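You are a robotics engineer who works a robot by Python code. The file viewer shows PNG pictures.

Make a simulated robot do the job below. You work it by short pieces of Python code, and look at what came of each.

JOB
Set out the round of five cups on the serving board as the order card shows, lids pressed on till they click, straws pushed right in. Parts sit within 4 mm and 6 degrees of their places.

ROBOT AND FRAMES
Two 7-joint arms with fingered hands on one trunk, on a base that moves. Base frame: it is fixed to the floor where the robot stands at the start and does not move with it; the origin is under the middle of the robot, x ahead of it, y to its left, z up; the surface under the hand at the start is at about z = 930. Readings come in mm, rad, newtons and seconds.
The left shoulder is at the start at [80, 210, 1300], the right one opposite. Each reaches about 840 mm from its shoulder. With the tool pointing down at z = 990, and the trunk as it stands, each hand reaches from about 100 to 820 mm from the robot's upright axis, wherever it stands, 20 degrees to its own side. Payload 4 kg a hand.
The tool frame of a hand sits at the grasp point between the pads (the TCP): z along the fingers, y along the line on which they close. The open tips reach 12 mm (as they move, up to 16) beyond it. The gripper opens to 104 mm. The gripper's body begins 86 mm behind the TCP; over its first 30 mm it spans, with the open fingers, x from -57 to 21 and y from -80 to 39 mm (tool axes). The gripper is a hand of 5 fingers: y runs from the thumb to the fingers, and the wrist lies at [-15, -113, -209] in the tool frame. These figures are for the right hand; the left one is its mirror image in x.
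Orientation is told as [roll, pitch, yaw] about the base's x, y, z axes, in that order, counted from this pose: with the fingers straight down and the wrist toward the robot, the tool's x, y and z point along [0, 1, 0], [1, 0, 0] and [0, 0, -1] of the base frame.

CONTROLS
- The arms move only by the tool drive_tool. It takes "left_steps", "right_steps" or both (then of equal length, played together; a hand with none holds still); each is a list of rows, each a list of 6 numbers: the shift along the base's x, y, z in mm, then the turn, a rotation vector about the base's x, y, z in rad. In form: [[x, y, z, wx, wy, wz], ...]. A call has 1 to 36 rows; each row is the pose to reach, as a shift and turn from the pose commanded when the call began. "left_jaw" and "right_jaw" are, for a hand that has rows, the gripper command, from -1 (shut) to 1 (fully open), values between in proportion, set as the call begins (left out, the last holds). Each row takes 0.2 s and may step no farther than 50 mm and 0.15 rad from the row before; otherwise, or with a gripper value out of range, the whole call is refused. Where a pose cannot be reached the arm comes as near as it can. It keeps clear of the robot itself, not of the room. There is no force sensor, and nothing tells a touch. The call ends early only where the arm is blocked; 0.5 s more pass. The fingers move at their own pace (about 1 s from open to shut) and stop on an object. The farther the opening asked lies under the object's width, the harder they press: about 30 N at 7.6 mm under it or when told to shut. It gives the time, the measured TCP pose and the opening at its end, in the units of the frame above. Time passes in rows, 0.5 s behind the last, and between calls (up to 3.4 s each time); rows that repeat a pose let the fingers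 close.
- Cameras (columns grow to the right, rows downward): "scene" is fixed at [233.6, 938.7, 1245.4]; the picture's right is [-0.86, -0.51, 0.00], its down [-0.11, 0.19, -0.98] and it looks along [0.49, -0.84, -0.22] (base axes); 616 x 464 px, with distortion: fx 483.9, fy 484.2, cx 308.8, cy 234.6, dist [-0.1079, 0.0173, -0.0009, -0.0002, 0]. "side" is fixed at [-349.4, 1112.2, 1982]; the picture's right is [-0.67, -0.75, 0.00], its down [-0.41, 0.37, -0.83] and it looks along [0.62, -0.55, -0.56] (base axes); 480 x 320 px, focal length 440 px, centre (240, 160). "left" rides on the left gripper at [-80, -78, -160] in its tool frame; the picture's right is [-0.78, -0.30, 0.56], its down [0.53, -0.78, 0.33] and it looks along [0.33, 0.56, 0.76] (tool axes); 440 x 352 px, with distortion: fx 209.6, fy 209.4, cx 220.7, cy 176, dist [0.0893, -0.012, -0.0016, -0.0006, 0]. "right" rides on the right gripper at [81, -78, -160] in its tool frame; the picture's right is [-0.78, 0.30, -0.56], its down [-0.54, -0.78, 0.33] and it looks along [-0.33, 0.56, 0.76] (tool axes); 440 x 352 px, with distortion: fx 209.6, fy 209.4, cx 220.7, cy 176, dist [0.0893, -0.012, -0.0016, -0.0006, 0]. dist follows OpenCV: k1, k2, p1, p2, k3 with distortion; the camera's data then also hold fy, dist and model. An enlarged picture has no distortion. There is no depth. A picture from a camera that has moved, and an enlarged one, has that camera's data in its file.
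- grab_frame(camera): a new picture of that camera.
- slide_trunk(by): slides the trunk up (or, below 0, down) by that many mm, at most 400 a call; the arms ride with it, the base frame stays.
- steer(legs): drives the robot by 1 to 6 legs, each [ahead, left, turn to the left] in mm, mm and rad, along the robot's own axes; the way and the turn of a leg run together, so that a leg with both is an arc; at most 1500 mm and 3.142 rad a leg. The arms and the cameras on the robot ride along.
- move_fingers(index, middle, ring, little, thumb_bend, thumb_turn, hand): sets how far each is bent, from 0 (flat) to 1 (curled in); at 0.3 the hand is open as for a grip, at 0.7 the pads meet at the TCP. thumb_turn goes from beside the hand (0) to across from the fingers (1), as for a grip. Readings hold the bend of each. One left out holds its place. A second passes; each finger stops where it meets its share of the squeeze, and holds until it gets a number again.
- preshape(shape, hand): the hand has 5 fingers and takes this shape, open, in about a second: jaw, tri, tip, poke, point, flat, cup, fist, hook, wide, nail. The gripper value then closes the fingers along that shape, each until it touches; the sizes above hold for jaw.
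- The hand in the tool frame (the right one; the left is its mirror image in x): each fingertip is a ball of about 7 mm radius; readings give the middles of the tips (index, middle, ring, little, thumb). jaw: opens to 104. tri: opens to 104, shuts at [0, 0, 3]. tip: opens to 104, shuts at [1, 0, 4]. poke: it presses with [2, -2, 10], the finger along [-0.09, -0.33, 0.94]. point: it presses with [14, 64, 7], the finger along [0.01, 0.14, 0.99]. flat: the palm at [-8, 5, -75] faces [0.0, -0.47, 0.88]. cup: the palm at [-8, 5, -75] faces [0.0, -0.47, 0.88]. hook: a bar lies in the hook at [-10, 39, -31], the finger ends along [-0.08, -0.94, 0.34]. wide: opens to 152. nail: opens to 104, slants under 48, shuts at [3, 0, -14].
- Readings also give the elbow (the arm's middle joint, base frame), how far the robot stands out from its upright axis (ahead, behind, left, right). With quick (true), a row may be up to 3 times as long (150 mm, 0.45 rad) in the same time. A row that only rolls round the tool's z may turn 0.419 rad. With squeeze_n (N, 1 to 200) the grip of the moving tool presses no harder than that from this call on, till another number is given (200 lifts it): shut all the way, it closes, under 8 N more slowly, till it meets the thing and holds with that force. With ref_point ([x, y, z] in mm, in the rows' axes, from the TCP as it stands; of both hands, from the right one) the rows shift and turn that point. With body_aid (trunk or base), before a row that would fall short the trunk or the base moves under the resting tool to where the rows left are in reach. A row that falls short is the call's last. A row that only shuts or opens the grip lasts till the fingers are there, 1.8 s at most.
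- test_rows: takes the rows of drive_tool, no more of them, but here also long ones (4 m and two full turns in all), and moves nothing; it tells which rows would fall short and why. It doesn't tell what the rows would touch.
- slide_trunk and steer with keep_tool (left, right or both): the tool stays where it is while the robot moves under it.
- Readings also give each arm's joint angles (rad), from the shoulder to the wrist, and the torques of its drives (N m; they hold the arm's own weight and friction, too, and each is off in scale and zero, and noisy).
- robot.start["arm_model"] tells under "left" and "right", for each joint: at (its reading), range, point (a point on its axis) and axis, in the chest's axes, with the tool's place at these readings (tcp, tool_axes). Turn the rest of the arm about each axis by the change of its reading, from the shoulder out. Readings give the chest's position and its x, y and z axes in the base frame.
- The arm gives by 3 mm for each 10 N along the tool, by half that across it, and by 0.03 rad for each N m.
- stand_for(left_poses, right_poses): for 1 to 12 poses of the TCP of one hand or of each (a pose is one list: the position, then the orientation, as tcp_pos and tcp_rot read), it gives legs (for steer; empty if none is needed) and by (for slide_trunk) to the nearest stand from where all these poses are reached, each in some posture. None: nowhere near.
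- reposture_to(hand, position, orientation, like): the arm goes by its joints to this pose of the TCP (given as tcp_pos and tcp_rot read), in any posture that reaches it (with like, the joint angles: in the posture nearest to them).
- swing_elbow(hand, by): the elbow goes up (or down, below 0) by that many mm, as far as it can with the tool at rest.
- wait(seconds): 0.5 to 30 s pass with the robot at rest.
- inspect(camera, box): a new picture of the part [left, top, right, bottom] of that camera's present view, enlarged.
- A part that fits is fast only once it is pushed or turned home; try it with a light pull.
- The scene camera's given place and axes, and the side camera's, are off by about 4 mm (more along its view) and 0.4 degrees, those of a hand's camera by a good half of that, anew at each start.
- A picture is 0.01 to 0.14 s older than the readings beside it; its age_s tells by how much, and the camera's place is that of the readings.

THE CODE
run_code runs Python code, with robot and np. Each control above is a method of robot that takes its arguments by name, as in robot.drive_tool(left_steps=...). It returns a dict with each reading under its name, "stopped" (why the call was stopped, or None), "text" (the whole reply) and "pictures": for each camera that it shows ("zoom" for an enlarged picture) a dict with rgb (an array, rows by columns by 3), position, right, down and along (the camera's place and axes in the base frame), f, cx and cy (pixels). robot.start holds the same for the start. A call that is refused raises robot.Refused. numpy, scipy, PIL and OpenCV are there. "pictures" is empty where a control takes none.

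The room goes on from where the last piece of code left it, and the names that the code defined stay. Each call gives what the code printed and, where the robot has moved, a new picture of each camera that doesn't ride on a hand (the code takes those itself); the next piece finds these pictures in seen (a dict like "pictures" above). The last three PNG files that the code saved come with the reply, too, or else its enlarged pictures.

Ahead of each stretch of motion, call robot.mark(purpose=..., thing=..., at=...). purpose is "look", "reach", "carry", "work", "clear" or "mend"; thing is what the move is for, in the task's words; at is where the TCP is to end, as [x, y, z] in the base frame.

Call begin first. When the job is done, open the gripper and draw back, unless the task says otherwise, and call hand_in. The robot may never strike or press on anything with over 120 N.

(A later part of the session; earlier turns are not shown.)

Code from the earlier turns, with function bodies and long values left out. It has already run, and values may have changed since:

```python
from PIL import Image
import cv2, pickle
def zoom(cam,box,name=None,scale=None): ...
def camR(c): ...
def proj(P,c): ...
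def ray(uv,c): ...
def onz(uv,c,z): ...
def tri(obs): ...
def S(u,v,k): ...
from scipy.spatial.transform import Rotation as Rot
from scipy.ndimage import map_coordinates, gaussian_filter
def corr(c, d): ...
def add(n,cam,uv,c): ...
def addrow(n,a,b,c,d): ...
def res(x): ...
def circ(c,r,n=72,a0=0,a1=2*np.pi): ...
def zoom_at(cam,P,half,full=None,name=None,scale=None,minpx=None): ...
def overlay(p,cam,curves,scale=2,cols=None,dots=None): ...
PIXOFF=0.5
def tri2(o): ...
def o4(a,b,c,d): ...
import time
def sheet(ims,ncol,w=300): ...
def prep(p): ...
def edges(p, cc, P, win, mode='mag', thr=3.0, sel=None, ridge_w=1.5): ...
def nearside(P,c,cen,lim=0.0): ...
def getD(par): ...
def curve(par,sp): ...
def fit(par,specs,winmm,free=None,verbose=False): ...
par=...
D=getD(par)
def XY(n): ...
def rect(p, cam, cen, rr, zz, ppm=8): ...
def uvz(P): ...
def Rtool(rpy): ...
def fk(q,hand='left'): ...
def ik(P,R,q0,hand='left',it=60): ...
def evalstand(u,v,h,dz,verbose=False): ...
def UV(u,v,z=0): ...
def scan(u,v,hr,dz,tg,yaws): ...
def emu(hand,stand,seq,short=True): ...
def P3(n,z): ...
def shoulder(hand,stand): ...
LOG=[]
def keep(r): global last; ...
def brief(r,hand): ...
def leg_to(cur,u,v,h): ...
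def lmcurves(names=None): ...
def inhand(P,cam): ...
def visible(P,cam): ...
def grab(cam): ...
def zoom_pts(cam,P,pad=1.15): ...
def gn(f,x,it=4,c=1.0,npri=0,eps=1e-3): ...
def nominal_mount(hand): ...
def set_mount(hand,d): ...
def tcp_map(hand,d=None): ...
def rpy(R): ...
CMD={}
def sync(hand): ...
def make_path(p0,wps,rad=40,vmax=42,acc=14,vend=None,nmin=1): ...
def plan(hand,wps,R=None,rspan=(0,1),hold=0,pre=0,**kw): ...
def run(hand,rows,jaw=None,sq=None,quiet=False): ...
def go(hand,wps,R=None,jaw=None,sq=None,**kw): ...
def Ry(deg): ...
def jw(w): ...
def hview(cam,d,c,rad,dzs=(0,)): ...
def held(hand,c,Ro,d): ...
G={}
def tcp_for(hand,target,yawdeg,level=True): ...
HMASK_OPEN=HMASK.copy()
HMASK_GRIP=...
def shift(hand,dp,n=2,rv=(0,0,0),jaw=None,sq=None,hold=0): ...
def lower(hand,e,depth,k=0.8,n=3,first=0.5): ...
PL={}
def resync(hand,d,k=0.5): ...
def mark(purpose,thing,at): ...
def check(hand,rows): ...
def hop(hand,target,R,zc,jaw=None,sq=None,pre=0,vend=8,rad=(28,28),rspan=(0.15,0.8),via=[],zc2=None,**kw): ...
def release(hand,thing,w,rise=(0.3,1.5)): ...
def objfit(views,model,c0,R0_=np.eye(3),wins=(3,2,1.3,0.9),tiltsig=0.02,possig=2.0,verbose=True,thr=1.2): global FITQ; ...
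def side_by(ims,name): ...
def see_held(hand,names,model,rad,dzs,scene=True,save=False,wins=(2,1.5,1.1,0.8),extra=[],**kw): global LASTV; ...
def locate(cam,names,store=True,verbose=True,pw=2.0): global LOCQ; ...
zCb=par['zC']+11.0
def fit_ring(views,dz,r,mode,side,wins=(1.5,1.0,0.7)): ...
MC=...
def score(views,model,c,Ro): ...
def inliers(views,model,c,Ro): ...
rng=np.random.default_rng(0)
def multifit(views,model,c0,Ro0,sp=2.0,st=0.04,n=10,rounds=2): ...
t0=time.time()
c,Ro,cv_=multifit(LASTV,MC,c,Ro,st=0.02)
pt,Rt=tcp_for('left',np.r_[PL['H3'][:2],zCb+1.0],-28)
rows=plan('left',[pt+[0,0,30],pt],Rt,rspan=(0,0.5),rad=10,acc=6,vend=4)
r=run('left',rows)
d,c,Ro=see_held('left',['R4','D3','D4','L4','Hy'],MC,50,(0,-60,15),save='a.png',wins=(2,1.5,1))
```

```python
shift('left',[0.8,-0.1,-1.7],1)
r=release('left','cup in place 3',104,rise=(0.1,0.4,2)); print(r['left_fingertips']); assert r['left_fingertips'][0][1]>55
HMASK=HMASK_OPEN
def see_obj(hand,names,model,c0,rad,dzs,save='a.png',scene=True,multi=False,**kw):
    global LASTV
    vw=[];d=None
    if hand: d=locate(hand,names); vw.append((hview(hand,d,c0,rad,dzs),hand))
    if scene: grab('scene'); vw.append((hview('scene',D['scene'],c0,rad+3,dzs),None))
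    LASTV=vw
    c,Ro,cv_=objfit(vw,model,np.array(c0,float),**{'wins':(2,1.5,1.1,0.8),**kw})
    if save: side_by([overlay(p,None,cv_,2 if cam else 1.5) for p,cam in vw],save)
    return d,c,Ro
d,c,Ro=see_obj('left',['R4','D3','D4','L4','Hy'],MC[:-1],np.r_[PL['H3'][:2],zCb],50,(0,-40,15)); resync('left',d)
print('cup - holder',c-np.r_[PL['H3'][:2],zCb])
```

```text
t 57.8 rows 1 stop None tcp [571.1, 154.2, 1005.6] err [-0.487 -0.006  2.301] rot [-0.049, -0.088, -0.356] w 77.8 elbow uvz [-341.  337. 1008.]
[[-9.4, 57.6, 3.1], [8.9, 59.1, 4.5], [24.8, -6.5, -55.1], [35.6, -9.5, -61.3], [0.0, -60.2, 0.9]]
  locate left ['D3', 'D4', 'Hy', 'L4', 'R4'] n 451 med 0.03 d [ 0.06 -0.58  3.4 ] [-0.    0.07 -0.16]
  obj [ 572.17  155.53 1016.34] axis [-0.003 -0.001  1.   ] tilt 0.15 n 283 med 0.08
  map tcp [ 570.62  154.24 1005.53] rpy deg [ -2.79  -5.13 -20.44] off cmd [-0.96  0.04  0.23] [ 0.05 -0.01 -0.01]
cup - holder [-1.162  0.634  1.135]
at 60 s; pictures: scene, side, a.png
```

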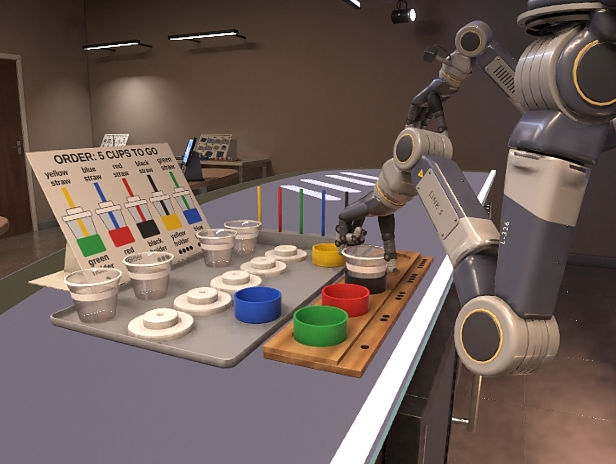

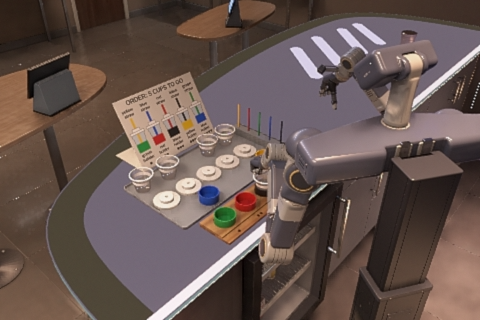

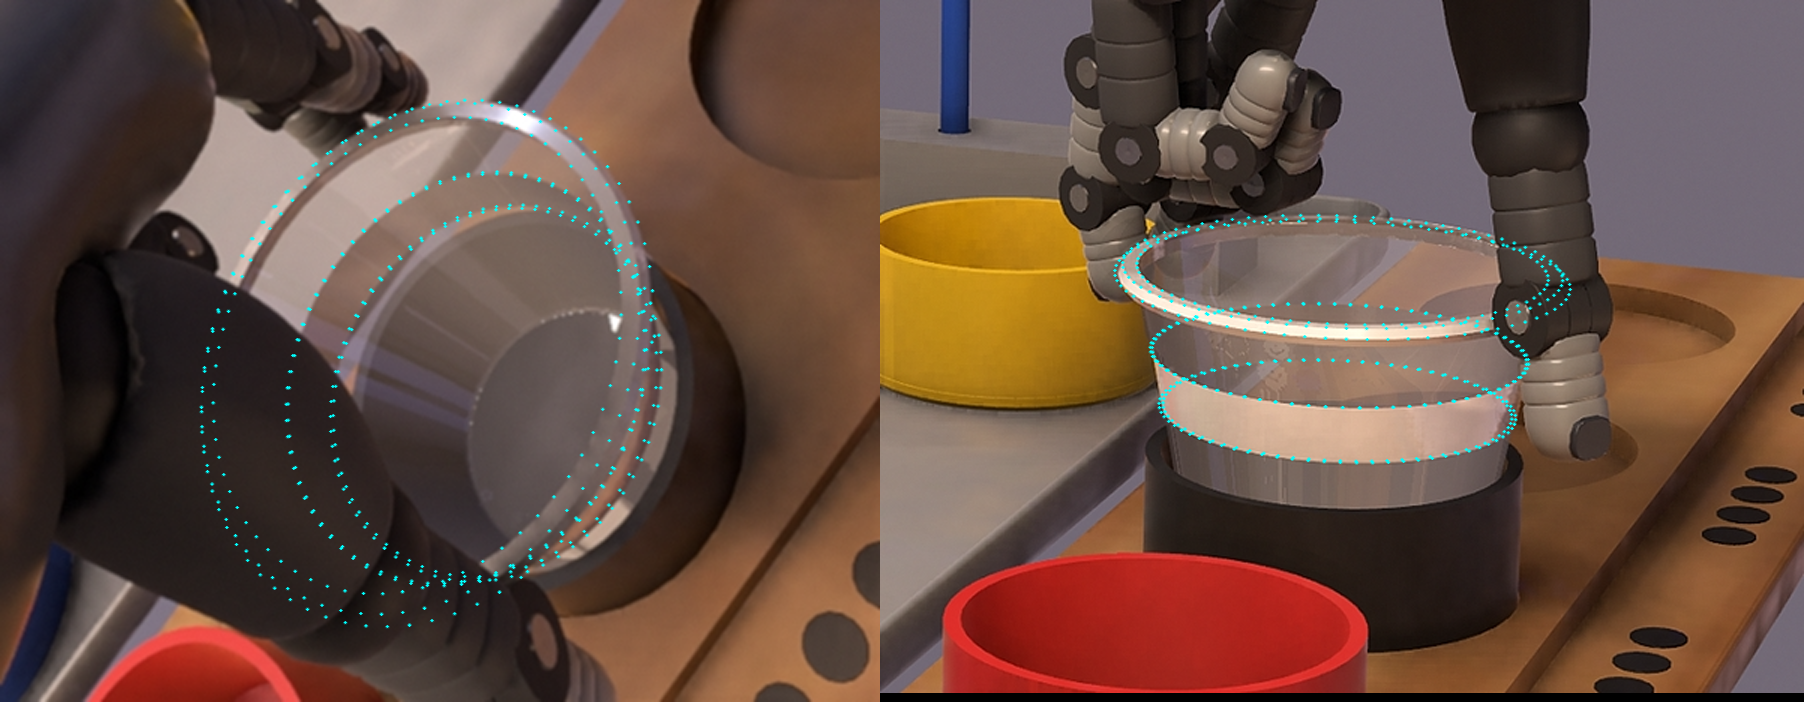

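```python
PL['C3']=c.copy(); zCb=1016.3
R=Ry(-16); pt=P3('L3',1000)-R@np.array([0.8,1.2,0])
mark('reach','lid for place 3',pt-[0,0,44])
hop('left',pt,R,1052,rad=(20,45),rspan=(0.15,0.85),vend=12,zc2=1048)
d=locate('left',['L4','L5','L3','C4','Hy']); resync('left',d,0.6)
r=go('left',[pt-[0,0,30]],R,jaw=jw(66),acc=8); print(r['left_fingertips'])
HMASK=HMASK_GRIP
ML=[(0,par['rLh'],'+',24,None),(0,par['rLk'],'mag',72,'near'),(-2,27.1,'mag',72,'near'),(-14,49.6,'mag',96,None)]
d,c,Ro=see_obj('left',['L4','L5','C4','Hy'],ML,P3('L3',par['zL']),55,(0,-24,35)); resync('left',d,0.6)
```

```text
t 62.5 rows 11 stop None tcp [809.5, 237.6, 1000.7] err [0.202 0.673 0.7  ] rot [-0.003, 0.001, -0.155] w 102.6 elbow uvz [-354.  510. 1100.]
  locate left ['C4', 'L3', 'L4', 'L5'] n 181 med 0.04 d [ 0.12 -2.1   4.02] [ 0.11  0.17 -0.21]
  map tcp [ 809.66  237.48 1000.9 ] rpy deg [-0.13 -0.11 -8.81] off cmd [0.36 0.56 0.9 ] [-0.14 -0.09 -0.23]
t 63.9 rows 4 stop None tcp [810.8, 237.2, 970.3] err [1.502 0.273 0.3  ] rot [-0.003, 0.001, -0.155] w 65.2 elbow uvz [-353.  496. 1087.]
[[-8.8, 39.8, 3.9], [9.2, 39.7, 4.0], [24.8, -6.5, -55.1], [36.3, -7.4, -62.1], [0.1, -39.9, 3.0]]
  locate left ['C4', 'L4', 'L5'] n 129 med 0.05 d [ 0.77 -1.74  3.21] [ 0.09  0.23 -0.16]
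  obj [810.49 237.57 956.54] axis [ 0.001 -0.     1.   ] tilt 0.05 n 308 med 0.05
  map tcp [809.23 237.08 969.62] rpy deg [-0.06 -0.1  -8.79] off cmd [-0.06  0.15 -0.38] [-0.08 -0.09 -0.2 ]
at 64 s; pictures: scene, side, a.png
```

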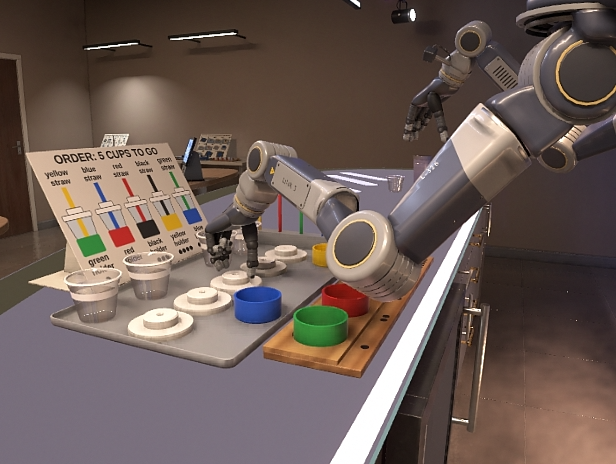

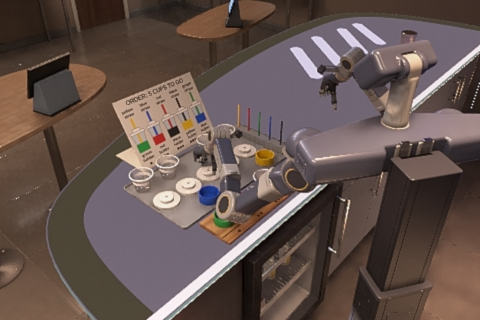

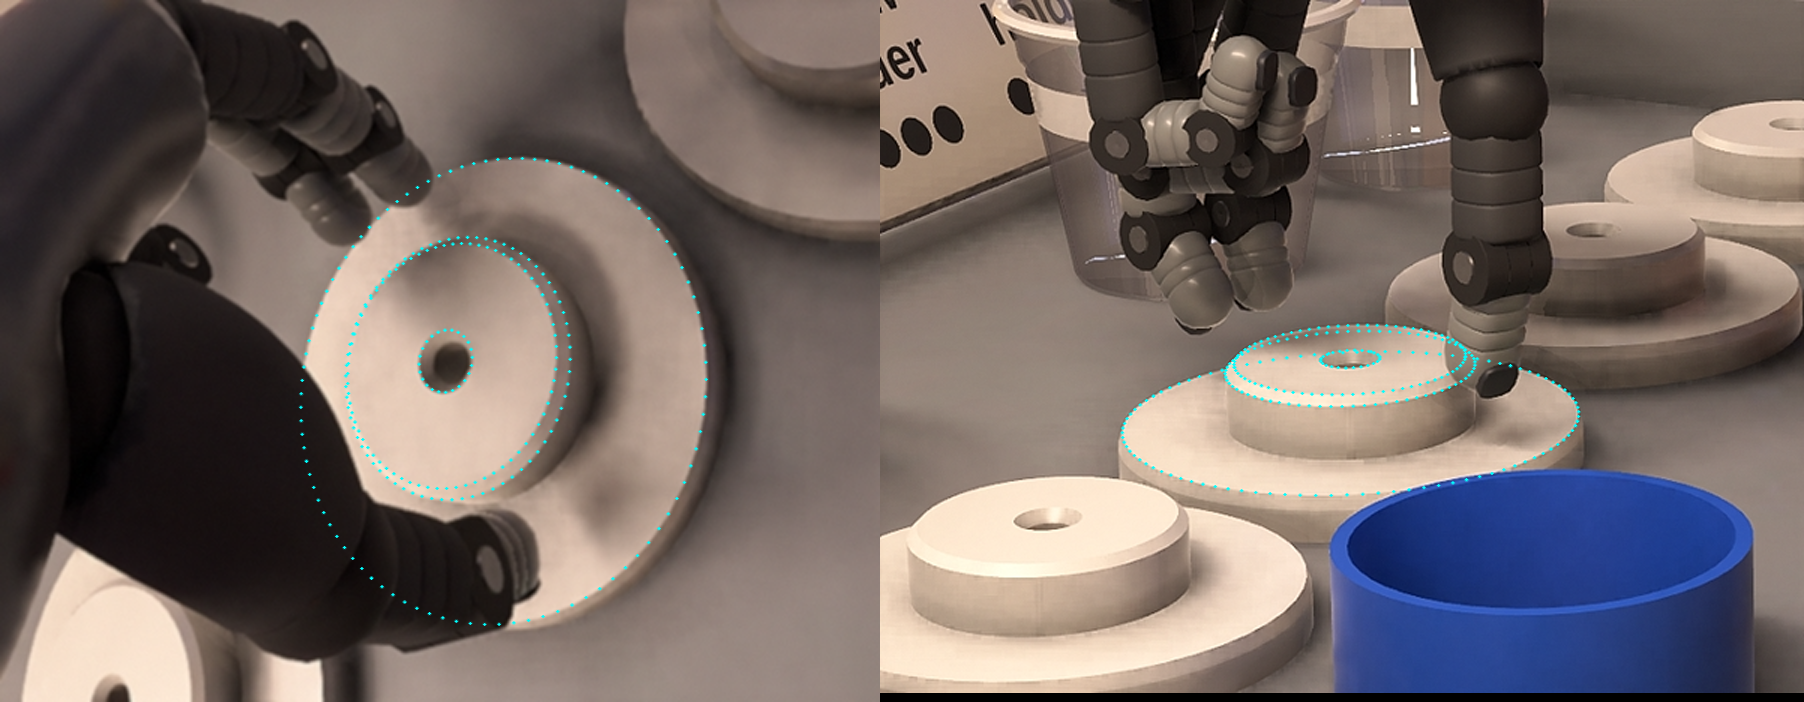

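```python
def sphere_outline(P,r,c):
    a=P-c['position']; a/=np.linalg.norm(a); e1=np.cross(a,[0,0,1]); e1/=np.linalg.norm(e1); e2=np.cross(a,e1); t=np.linspace(0,2*np.pi,30,endpoint=False)
    return P+r*(np.outer(np.cos(t),e1)+np.outer(np.sin(t),e2))
p,R=tcp_map('left',d); tips=p+np.array(last['left_fingertips'])[[0,1,4]]@R.T; print(tips)
vs=corr(zoom_pts('scene',np.vstack([tips+8,tips-8])),D['scene']); vh=corr(zoom_pts('left',np.vstack([tips+8,tips-8])),d)
Image.fromarray(overlay(vs,None,[sphere_outline(t,7,vs) for t in tips],2.5)).save('a.png')
Image.fromarray(overlay(vh,None,[sphere_outline(t,7,vh) for t in tips],2.5)).save('b.png')
```

```text
[[847.23  222.294 965.798]
 [849.88  240.098 965.678]
 [769.823 243.264 966.552]]
at 64 s; pictures: a.png, b.png
```

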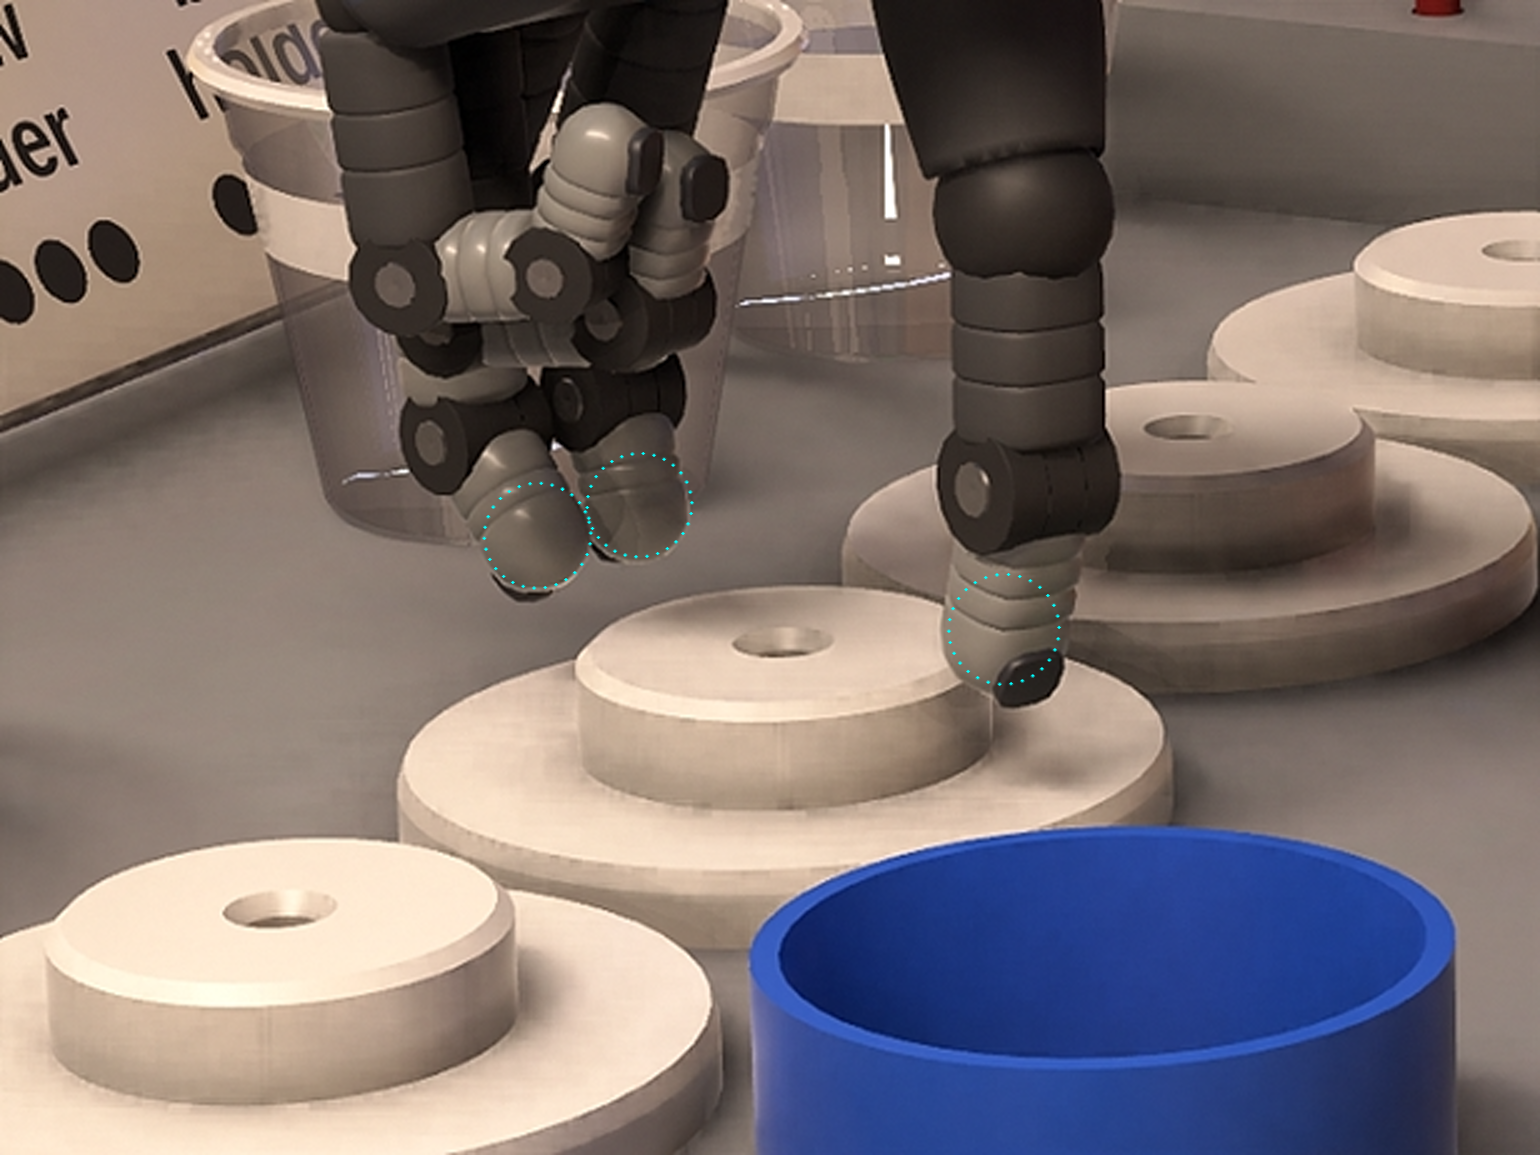

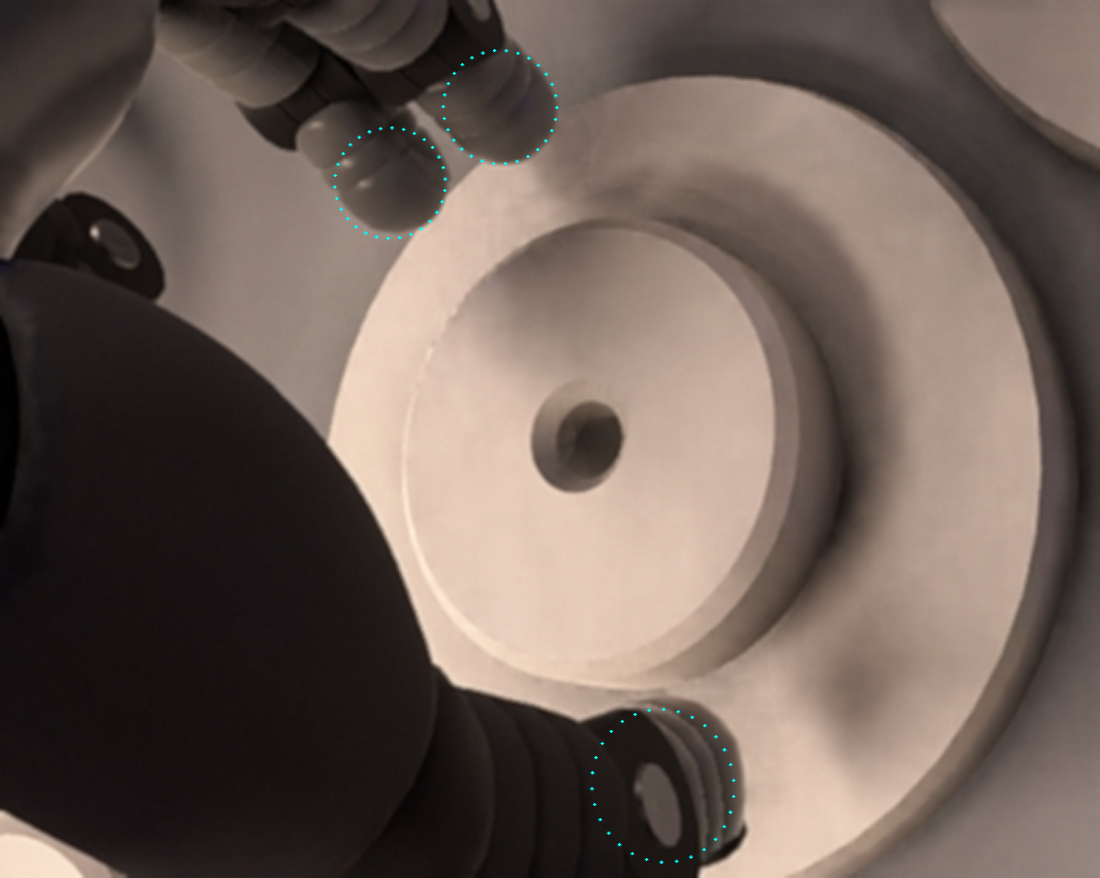

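```python
R=Ry(-16); pt=P3('L3',955.2)-R@np.array([0.5,1.0,0])
go('left',[pt],R,acc=8)
r=run('left',[[0.]*6],jaw=-1,sq=15); print(r['left_fingertips'])
G['left']=(np.array([0.5,1.0,-1.3]),np.array([0,0,-1.]))
d,c,Ro=see_held('left',['L4','L5','C4','Hy'],ML,55,(0,-24,25),save='a.png'); resync('left',d); print('moved',c-P3('L3',par['zL']))
```

```text
t 64.8 rows 3 stop None tcp [810.4, 237.8, 955.8] err [0.86  0.607 0.6  ] rot [-0.005, 0.002, -0.144] w 66.3 elbow uvz [-350.  496. 1082.]
t 66.1 rows 1 stop None tcp [810.4, 238.0, 955.8] err [0.86  0.807 0.6  ] rot [-0.003, 0.002, -0.144] w 45.3 elbow uvz [-350.  496. 1082.]
[[-8.7, 29.0, 3.7], [9.2, 30.1, 3.5], [24.8, -7.2, -56.4], [35.4, -8.3, -63.1], [-0.7, -31.9, 2.9]]
  locate left ['C4', 'L4'] n 110 med 0.05 d [ 0.53 -0.    4.44] [ 0.02  0.16 -0.11]
  obj [809.3  237.55 956.89] axis [ 0.002 -0.006  1.   ] tilt 0.35 n 295 med 0.07
  in tool [ 0.26 -0.69 -1.28] axis [-0.007  0.002 -1.   ]
  map tcp [809.95 237.2  955.62] rpy deg [-0.07  0.06 -8.23] off cmd [0.41 0.   0.42] [-0.06  0.07  0.36]
moved [-1.303  0.011  0.363]
at 66 s; pictures: scene, side, a.png
```

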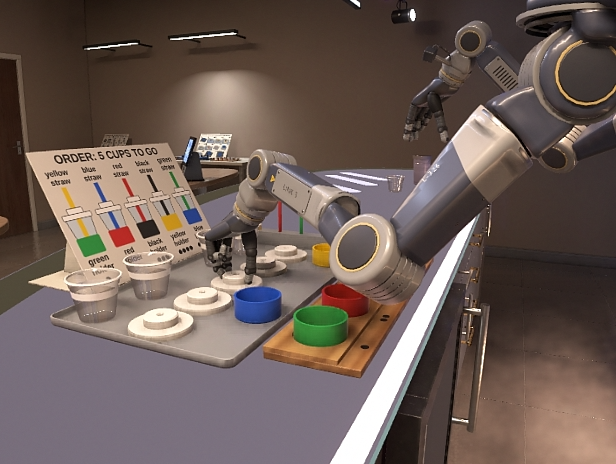

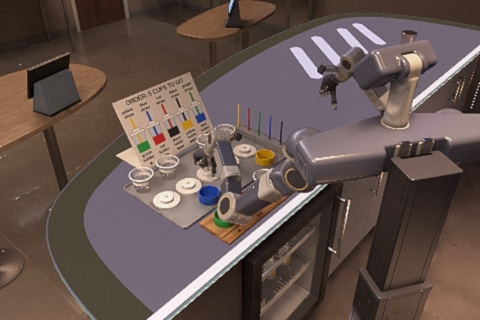

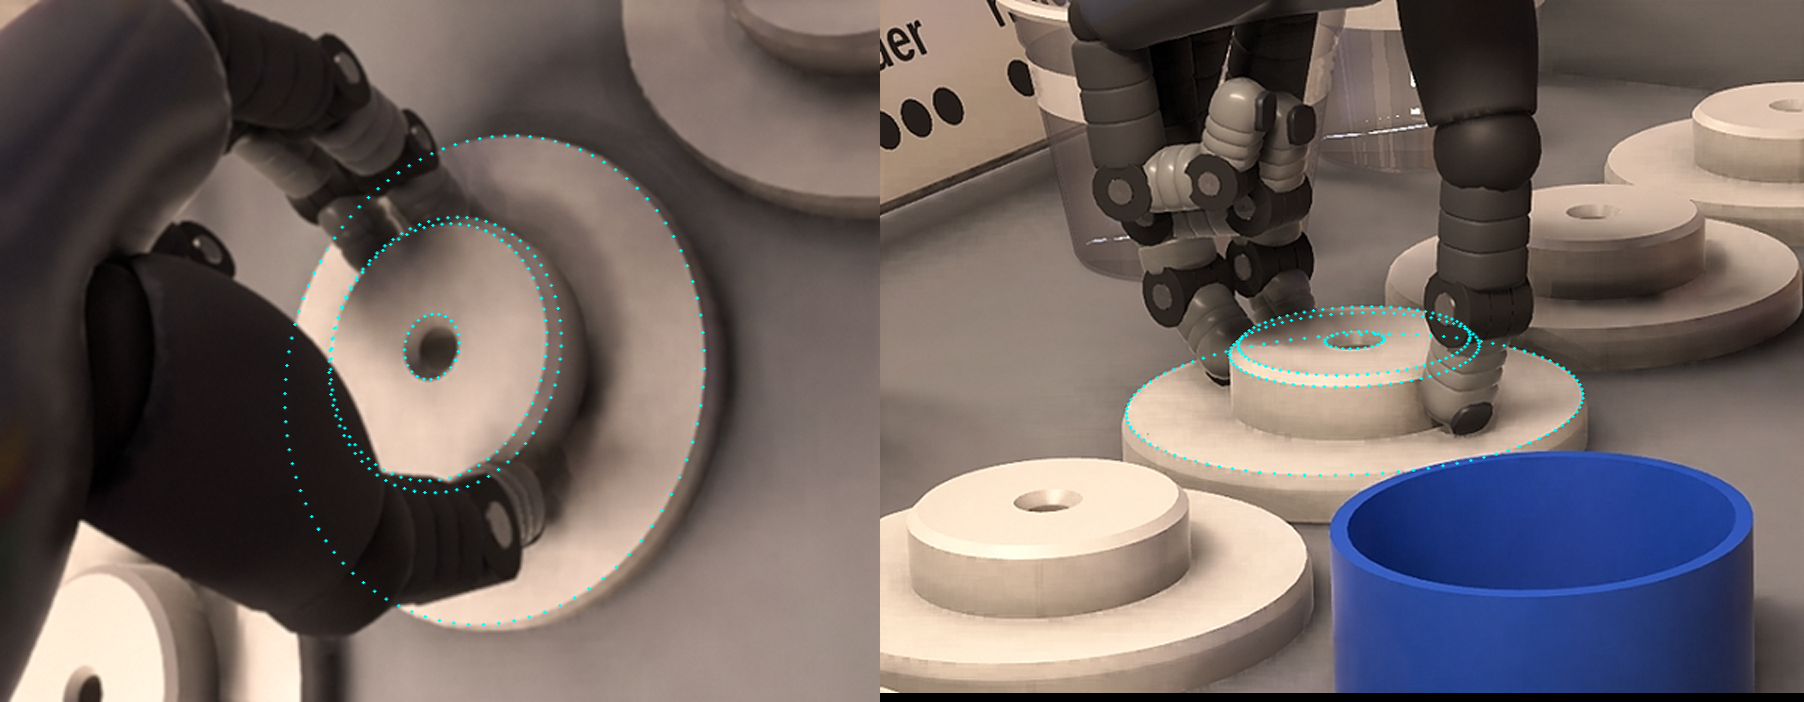

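```python
pt,Rt=tcp_for('left',np.r_[PL['C3'][:2],zCb+0.4+24+4],-28)
mark('carry','lid for place 3',pt-[0,0,10])
hop('left',pt,Rt,1060,vend=6,rad=(60,18))
d,c,Ro=see_held('left',['R4','D3','D4','L4','Hy'],ML,55,(0,-45,15),save='a.png',extra=[circ(PL['C3']+[0,0,-1.4],46.5)]); resync('left',d)
print('err',c-24*Ro[:,2]-PL['C3'])
```

```text
t 69.1 rows 13 stop None tcp [572.6, 156.9, 1042.2] err [-0.127  1.866 -1.227] rot [-0.006, 0.005, -0.358] w 44.0 elbow uvz [-352.  433. 1039.]
  locate left ['D3', 'D4', 'Hy', 'L4', 'R4'] n 453 med 0.03 d [ 0.77 -0.89  2.23] [ 0.19  0.15 -0.2 ]
  obj [ 571.05  155.67 1042.63] axis [ 0.    -0.006  1.   ] tilt 0.34 n 298 med 0.06
  in tool [-0.39 -1.11 -1.06] axis [-0.009 -0.003 -1.   ]
  map tcp [ 572.22  155.65 1041.56] rpy deg [ -0.22   0.28 -20.55] off cmd [-0.51  0.62 -1.87] [0.29 0.29 0.04]
err [-1.121  0.29   2.284]
at 69 s; pictures: scene, side, a.png
```

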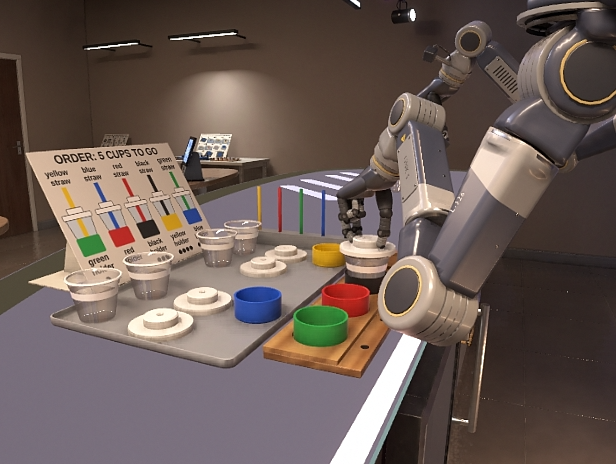

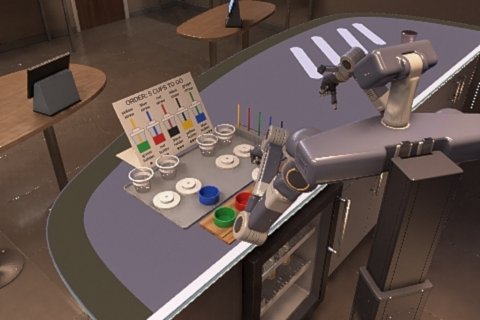

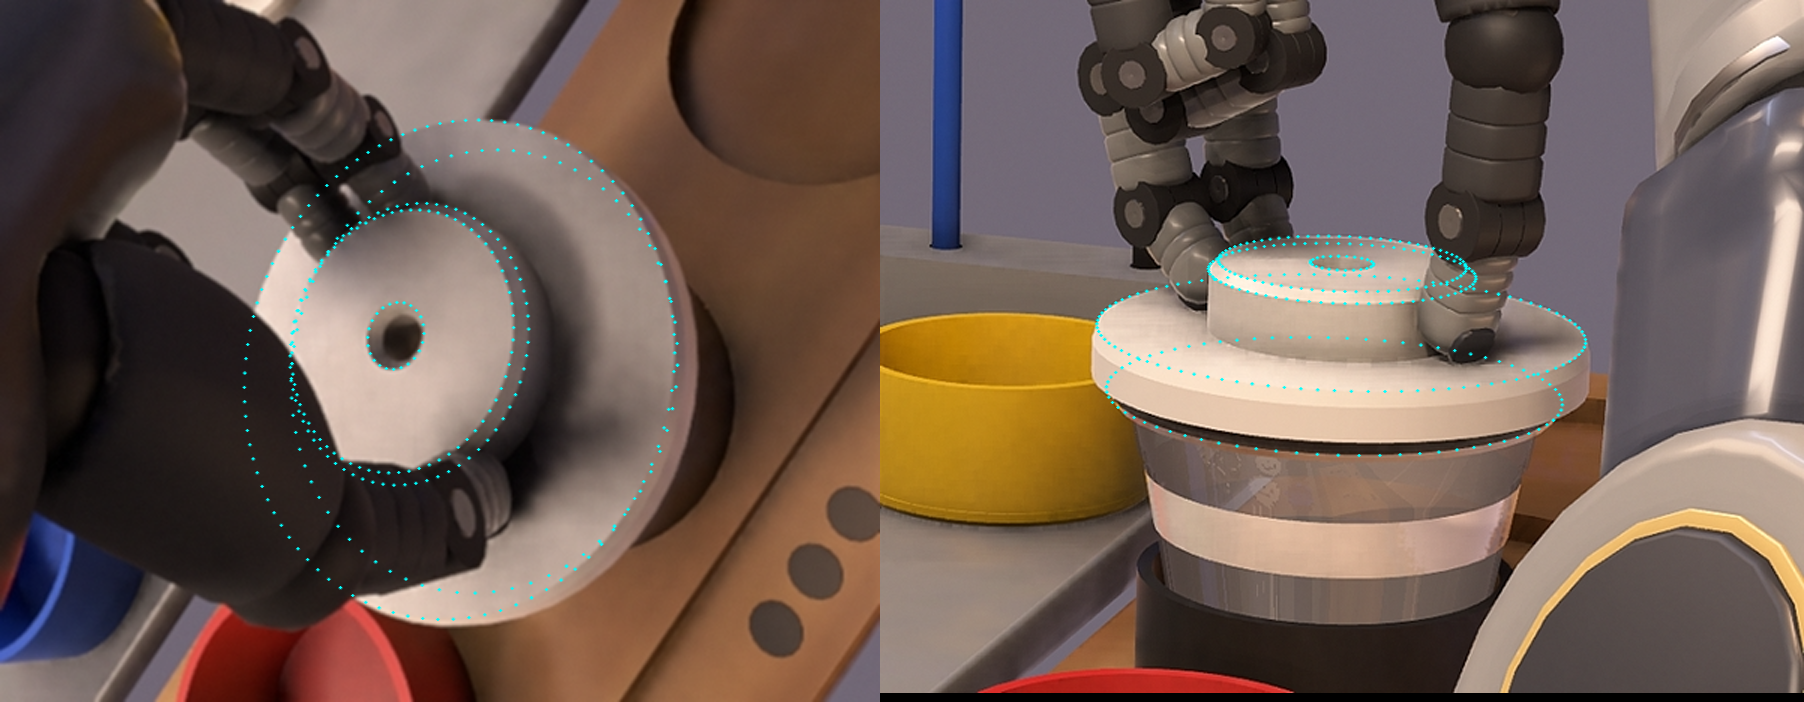

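```python
e=c-24*Ro[:,2]-PL['C3']; zcmd=c[2]
mark('work','lid for place 3',CMD['left'][0]-[0,0,12])
lower('left',e,9.0,k=1.0,n=3,first=0.8); zcmd-=9
d,c,Ro=see_held('left',['R4','D3','D4','L4','Hy'],ML,55,(0,-45,15),save='a.png'); 
print('cmd z',zcmd,'lid',c-PL['C3'],last['left_fingertips'],last['left_joint torques'])
```

```text
t 70.4 rows 4 stop None tcp [573.1, 157.2, 1034.9] err [-0.495  2.147  1.406] rot [-0.005, 0.005, -0.358] w 44.0 elbow uvz [-352.  423. 1036.]
  locate left ['D3', 'D4', 'Hy', 'L4', 'R4'] n 452 med 0.03 d [ 0.36 -0.28  3.11] [ 0.09  0.15 -0.12]
  obj [ 572.63  155.56 1036.4 ] axis [ 0.002 -0.007  1.   ] tilt 0.41 n 290 med 0.06
  in tool [-0.41 -1.1  -1.07] axis [-0.01  -0.001 -1.   ]
cmd z 1033.627418769808 lid [ 0.464  0.036 20.053] [[-9.6, 28.2, 3.6], [8.7, 28.8, 4.4], [25.1, -3.6, -66.5], [38.0, -6.3, -70.1], [-0.9, -32.2, 3.2]] [0.21, 6.57, 2.98, 3.99, -0.57, 0.92, -0.07]
at 70 s; pictures: scene, side, a.png
```

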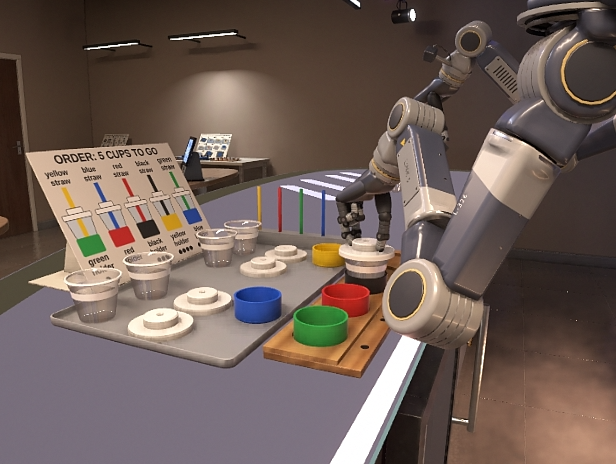

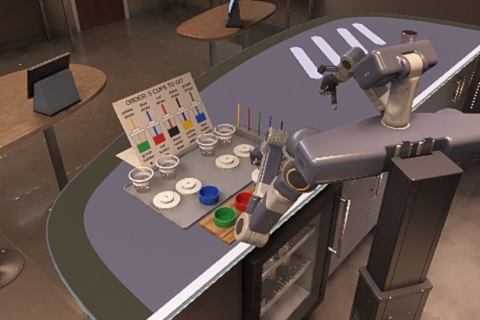

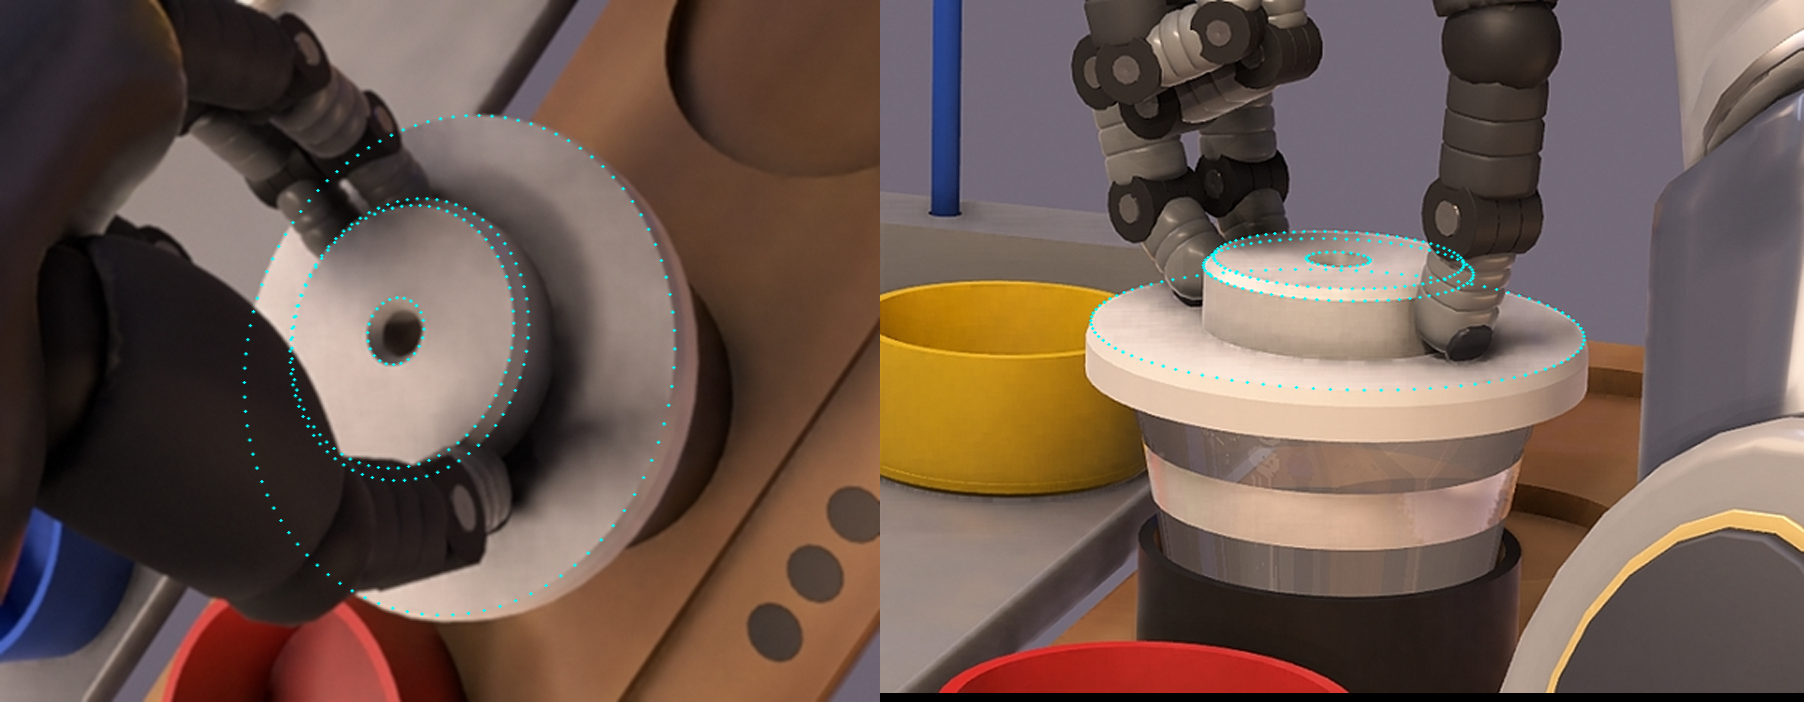

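```python
print([l['left_joint torques'] for l in LOG[-2:]])
shift('left',[0,0,-5],3); zcmd-=5
d,c,Ro=see_held('left',['R4','D3','D4','L4','Hy'],ML,55,(0,-45,15),save='a.png',wins=(3,2,1.3,0.9)); 
print('cmd z',zcmd,'lid',c-PL['C3'],last['left_fingertips'],last['left_joint torques'])
```

```text
[[0.31, 7.42, 2.63, 3.92, -0.5, 0.88, -0.02], [0.21, 6.57, 2.98, 3.99, -0.57, 0.92, -0.07]]
t 71.3 rows 3 stop None tcp [574.6, 155.8, 1034.0] err [1.005 0.747 5.506] rot [-0.005, -0.002, -0.358] w 43.7 elbow uvz [-351.  423. 1036.]
  locate left ['D3', 'D4', 'Hy', 'L4', 'R4'] n 453 med 0.03 d [ 0.18 -0.67  2.38] [ 0.12  0.19 -0.06]
  obj [ 572.59  154.94 1034.61] axis [ 0.001 -0.001  1.   ] tilt 0.08 n 296 med 0.07
  in tool [-0.13 -1.12 -1.28] axis [-0.005  0.003 -1.   ]
cmd z 1028.627418769808 lid [ 0.419 -0.588 18.267] [[-9.6, 28.2, 3.6], [8.3, 28.6, 3.5], [25.1, -3.6, -66.5], [38.0, -6.3, -70.1], [-0.2, -31.8, 2.5]] [0.41, 4.22, 1.6, 2.04, -0.11, 0.16, -0.13]
at 71 s; pictures: scene, side, a.png
```

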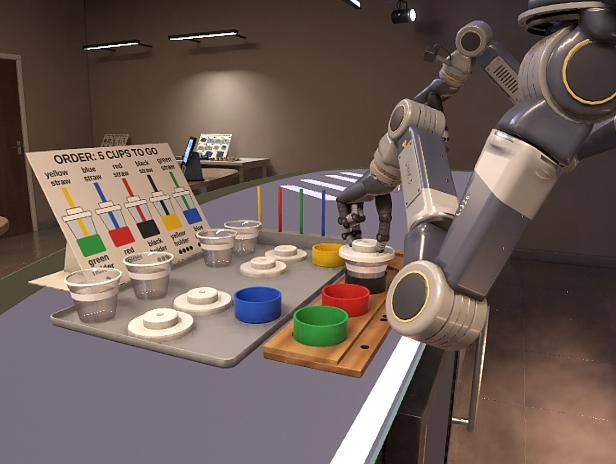

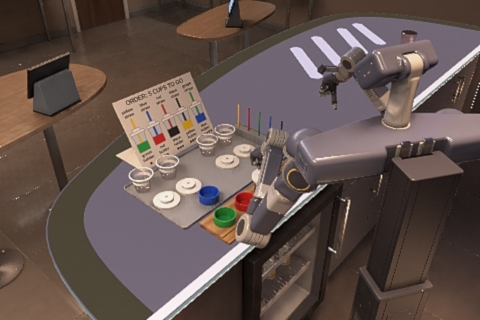

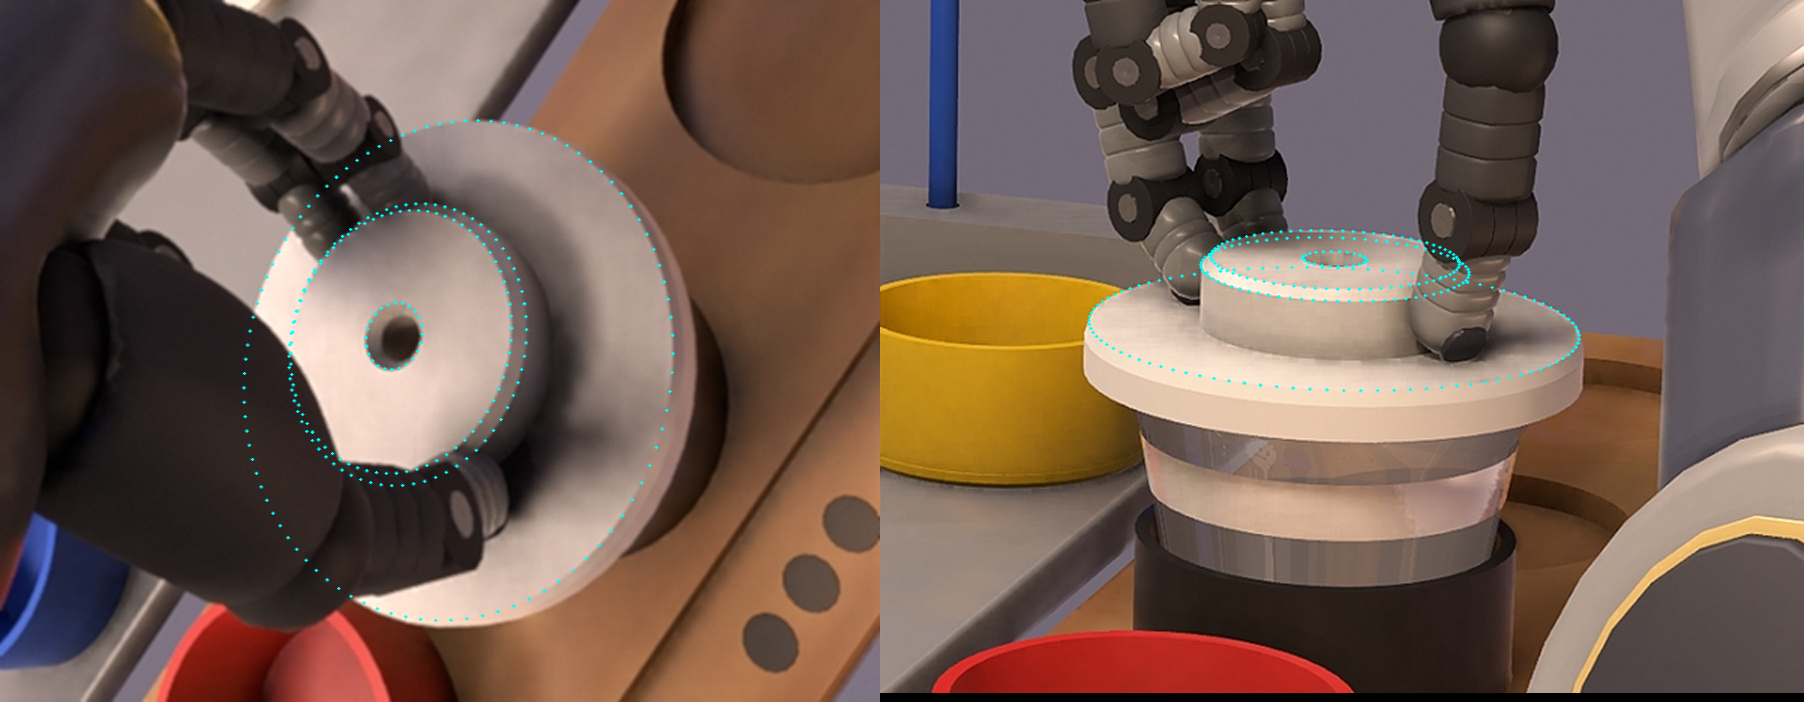

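```python
def force(hand,a,b):
    q=np.array(b[hand+'_joint angles']); p,Rr,pts_,ax=fk(q,hand); J=np.cross(ax,p-pts_)/1000
    dt=np.array(b[hand+'_joint torques'])-np.array(a[hand+'_joint torques'])
    return np.linalg.lstsq(J,dt,rcond=None)[0].round(1)
free=LOG[-3]
print('force before',force('left',free,last))
shift('left',[0,0,-5],3); zcmd-=5
d,c,Ro=see_held('left',['R4','D3','D4','L4','Hy'],ML,55,(0,-45,15),save='a.png',wins=(3,2,1.3,0.9)); 
print('cmd z',zcmd,'lid',c-PL['C3'],last['left_fingertips'],'force',force('left',free,last))
```

```text
force before [-1.9 -0.4 -8.3]
t 72.1 rows 3 stop None tcp [573.6, 154.4, 1032.2] err [ 0.005 -0.653  8.706] rot [-0.005, -0.006, -0.357] w 43.7 elbow uvz [-354.  419. 1036.]
  locate left ['D3', 'D4', 'Hy', 'L4', 'R4'] n 452 med 0.03 d [ 0.37 -1.04  1.56] [ 0.07  0.1  -0.18]
  obj [ 572.26  155.18 1033.31] axis [-0.005 -0.001  1.   ] tilt 0.30 n 297 med 0.07
  in tool [-0.03 -1.24 -1.34] axis [-0.007  0.002 -1.   ]
cmd z 1023.627418769808 lid [ 0.095 -0.351 16.969] [[-9.6, 28.2, 3.6], [8.3, 28.6, 3.5], [25.1, -3.6, -66.5], [38.0, -6.3, -70.1], [0.1, -32.5, 3.2]] force [  1.   -1.6 -15.7]
at 72 s; pictures: scene, side, a.png
```

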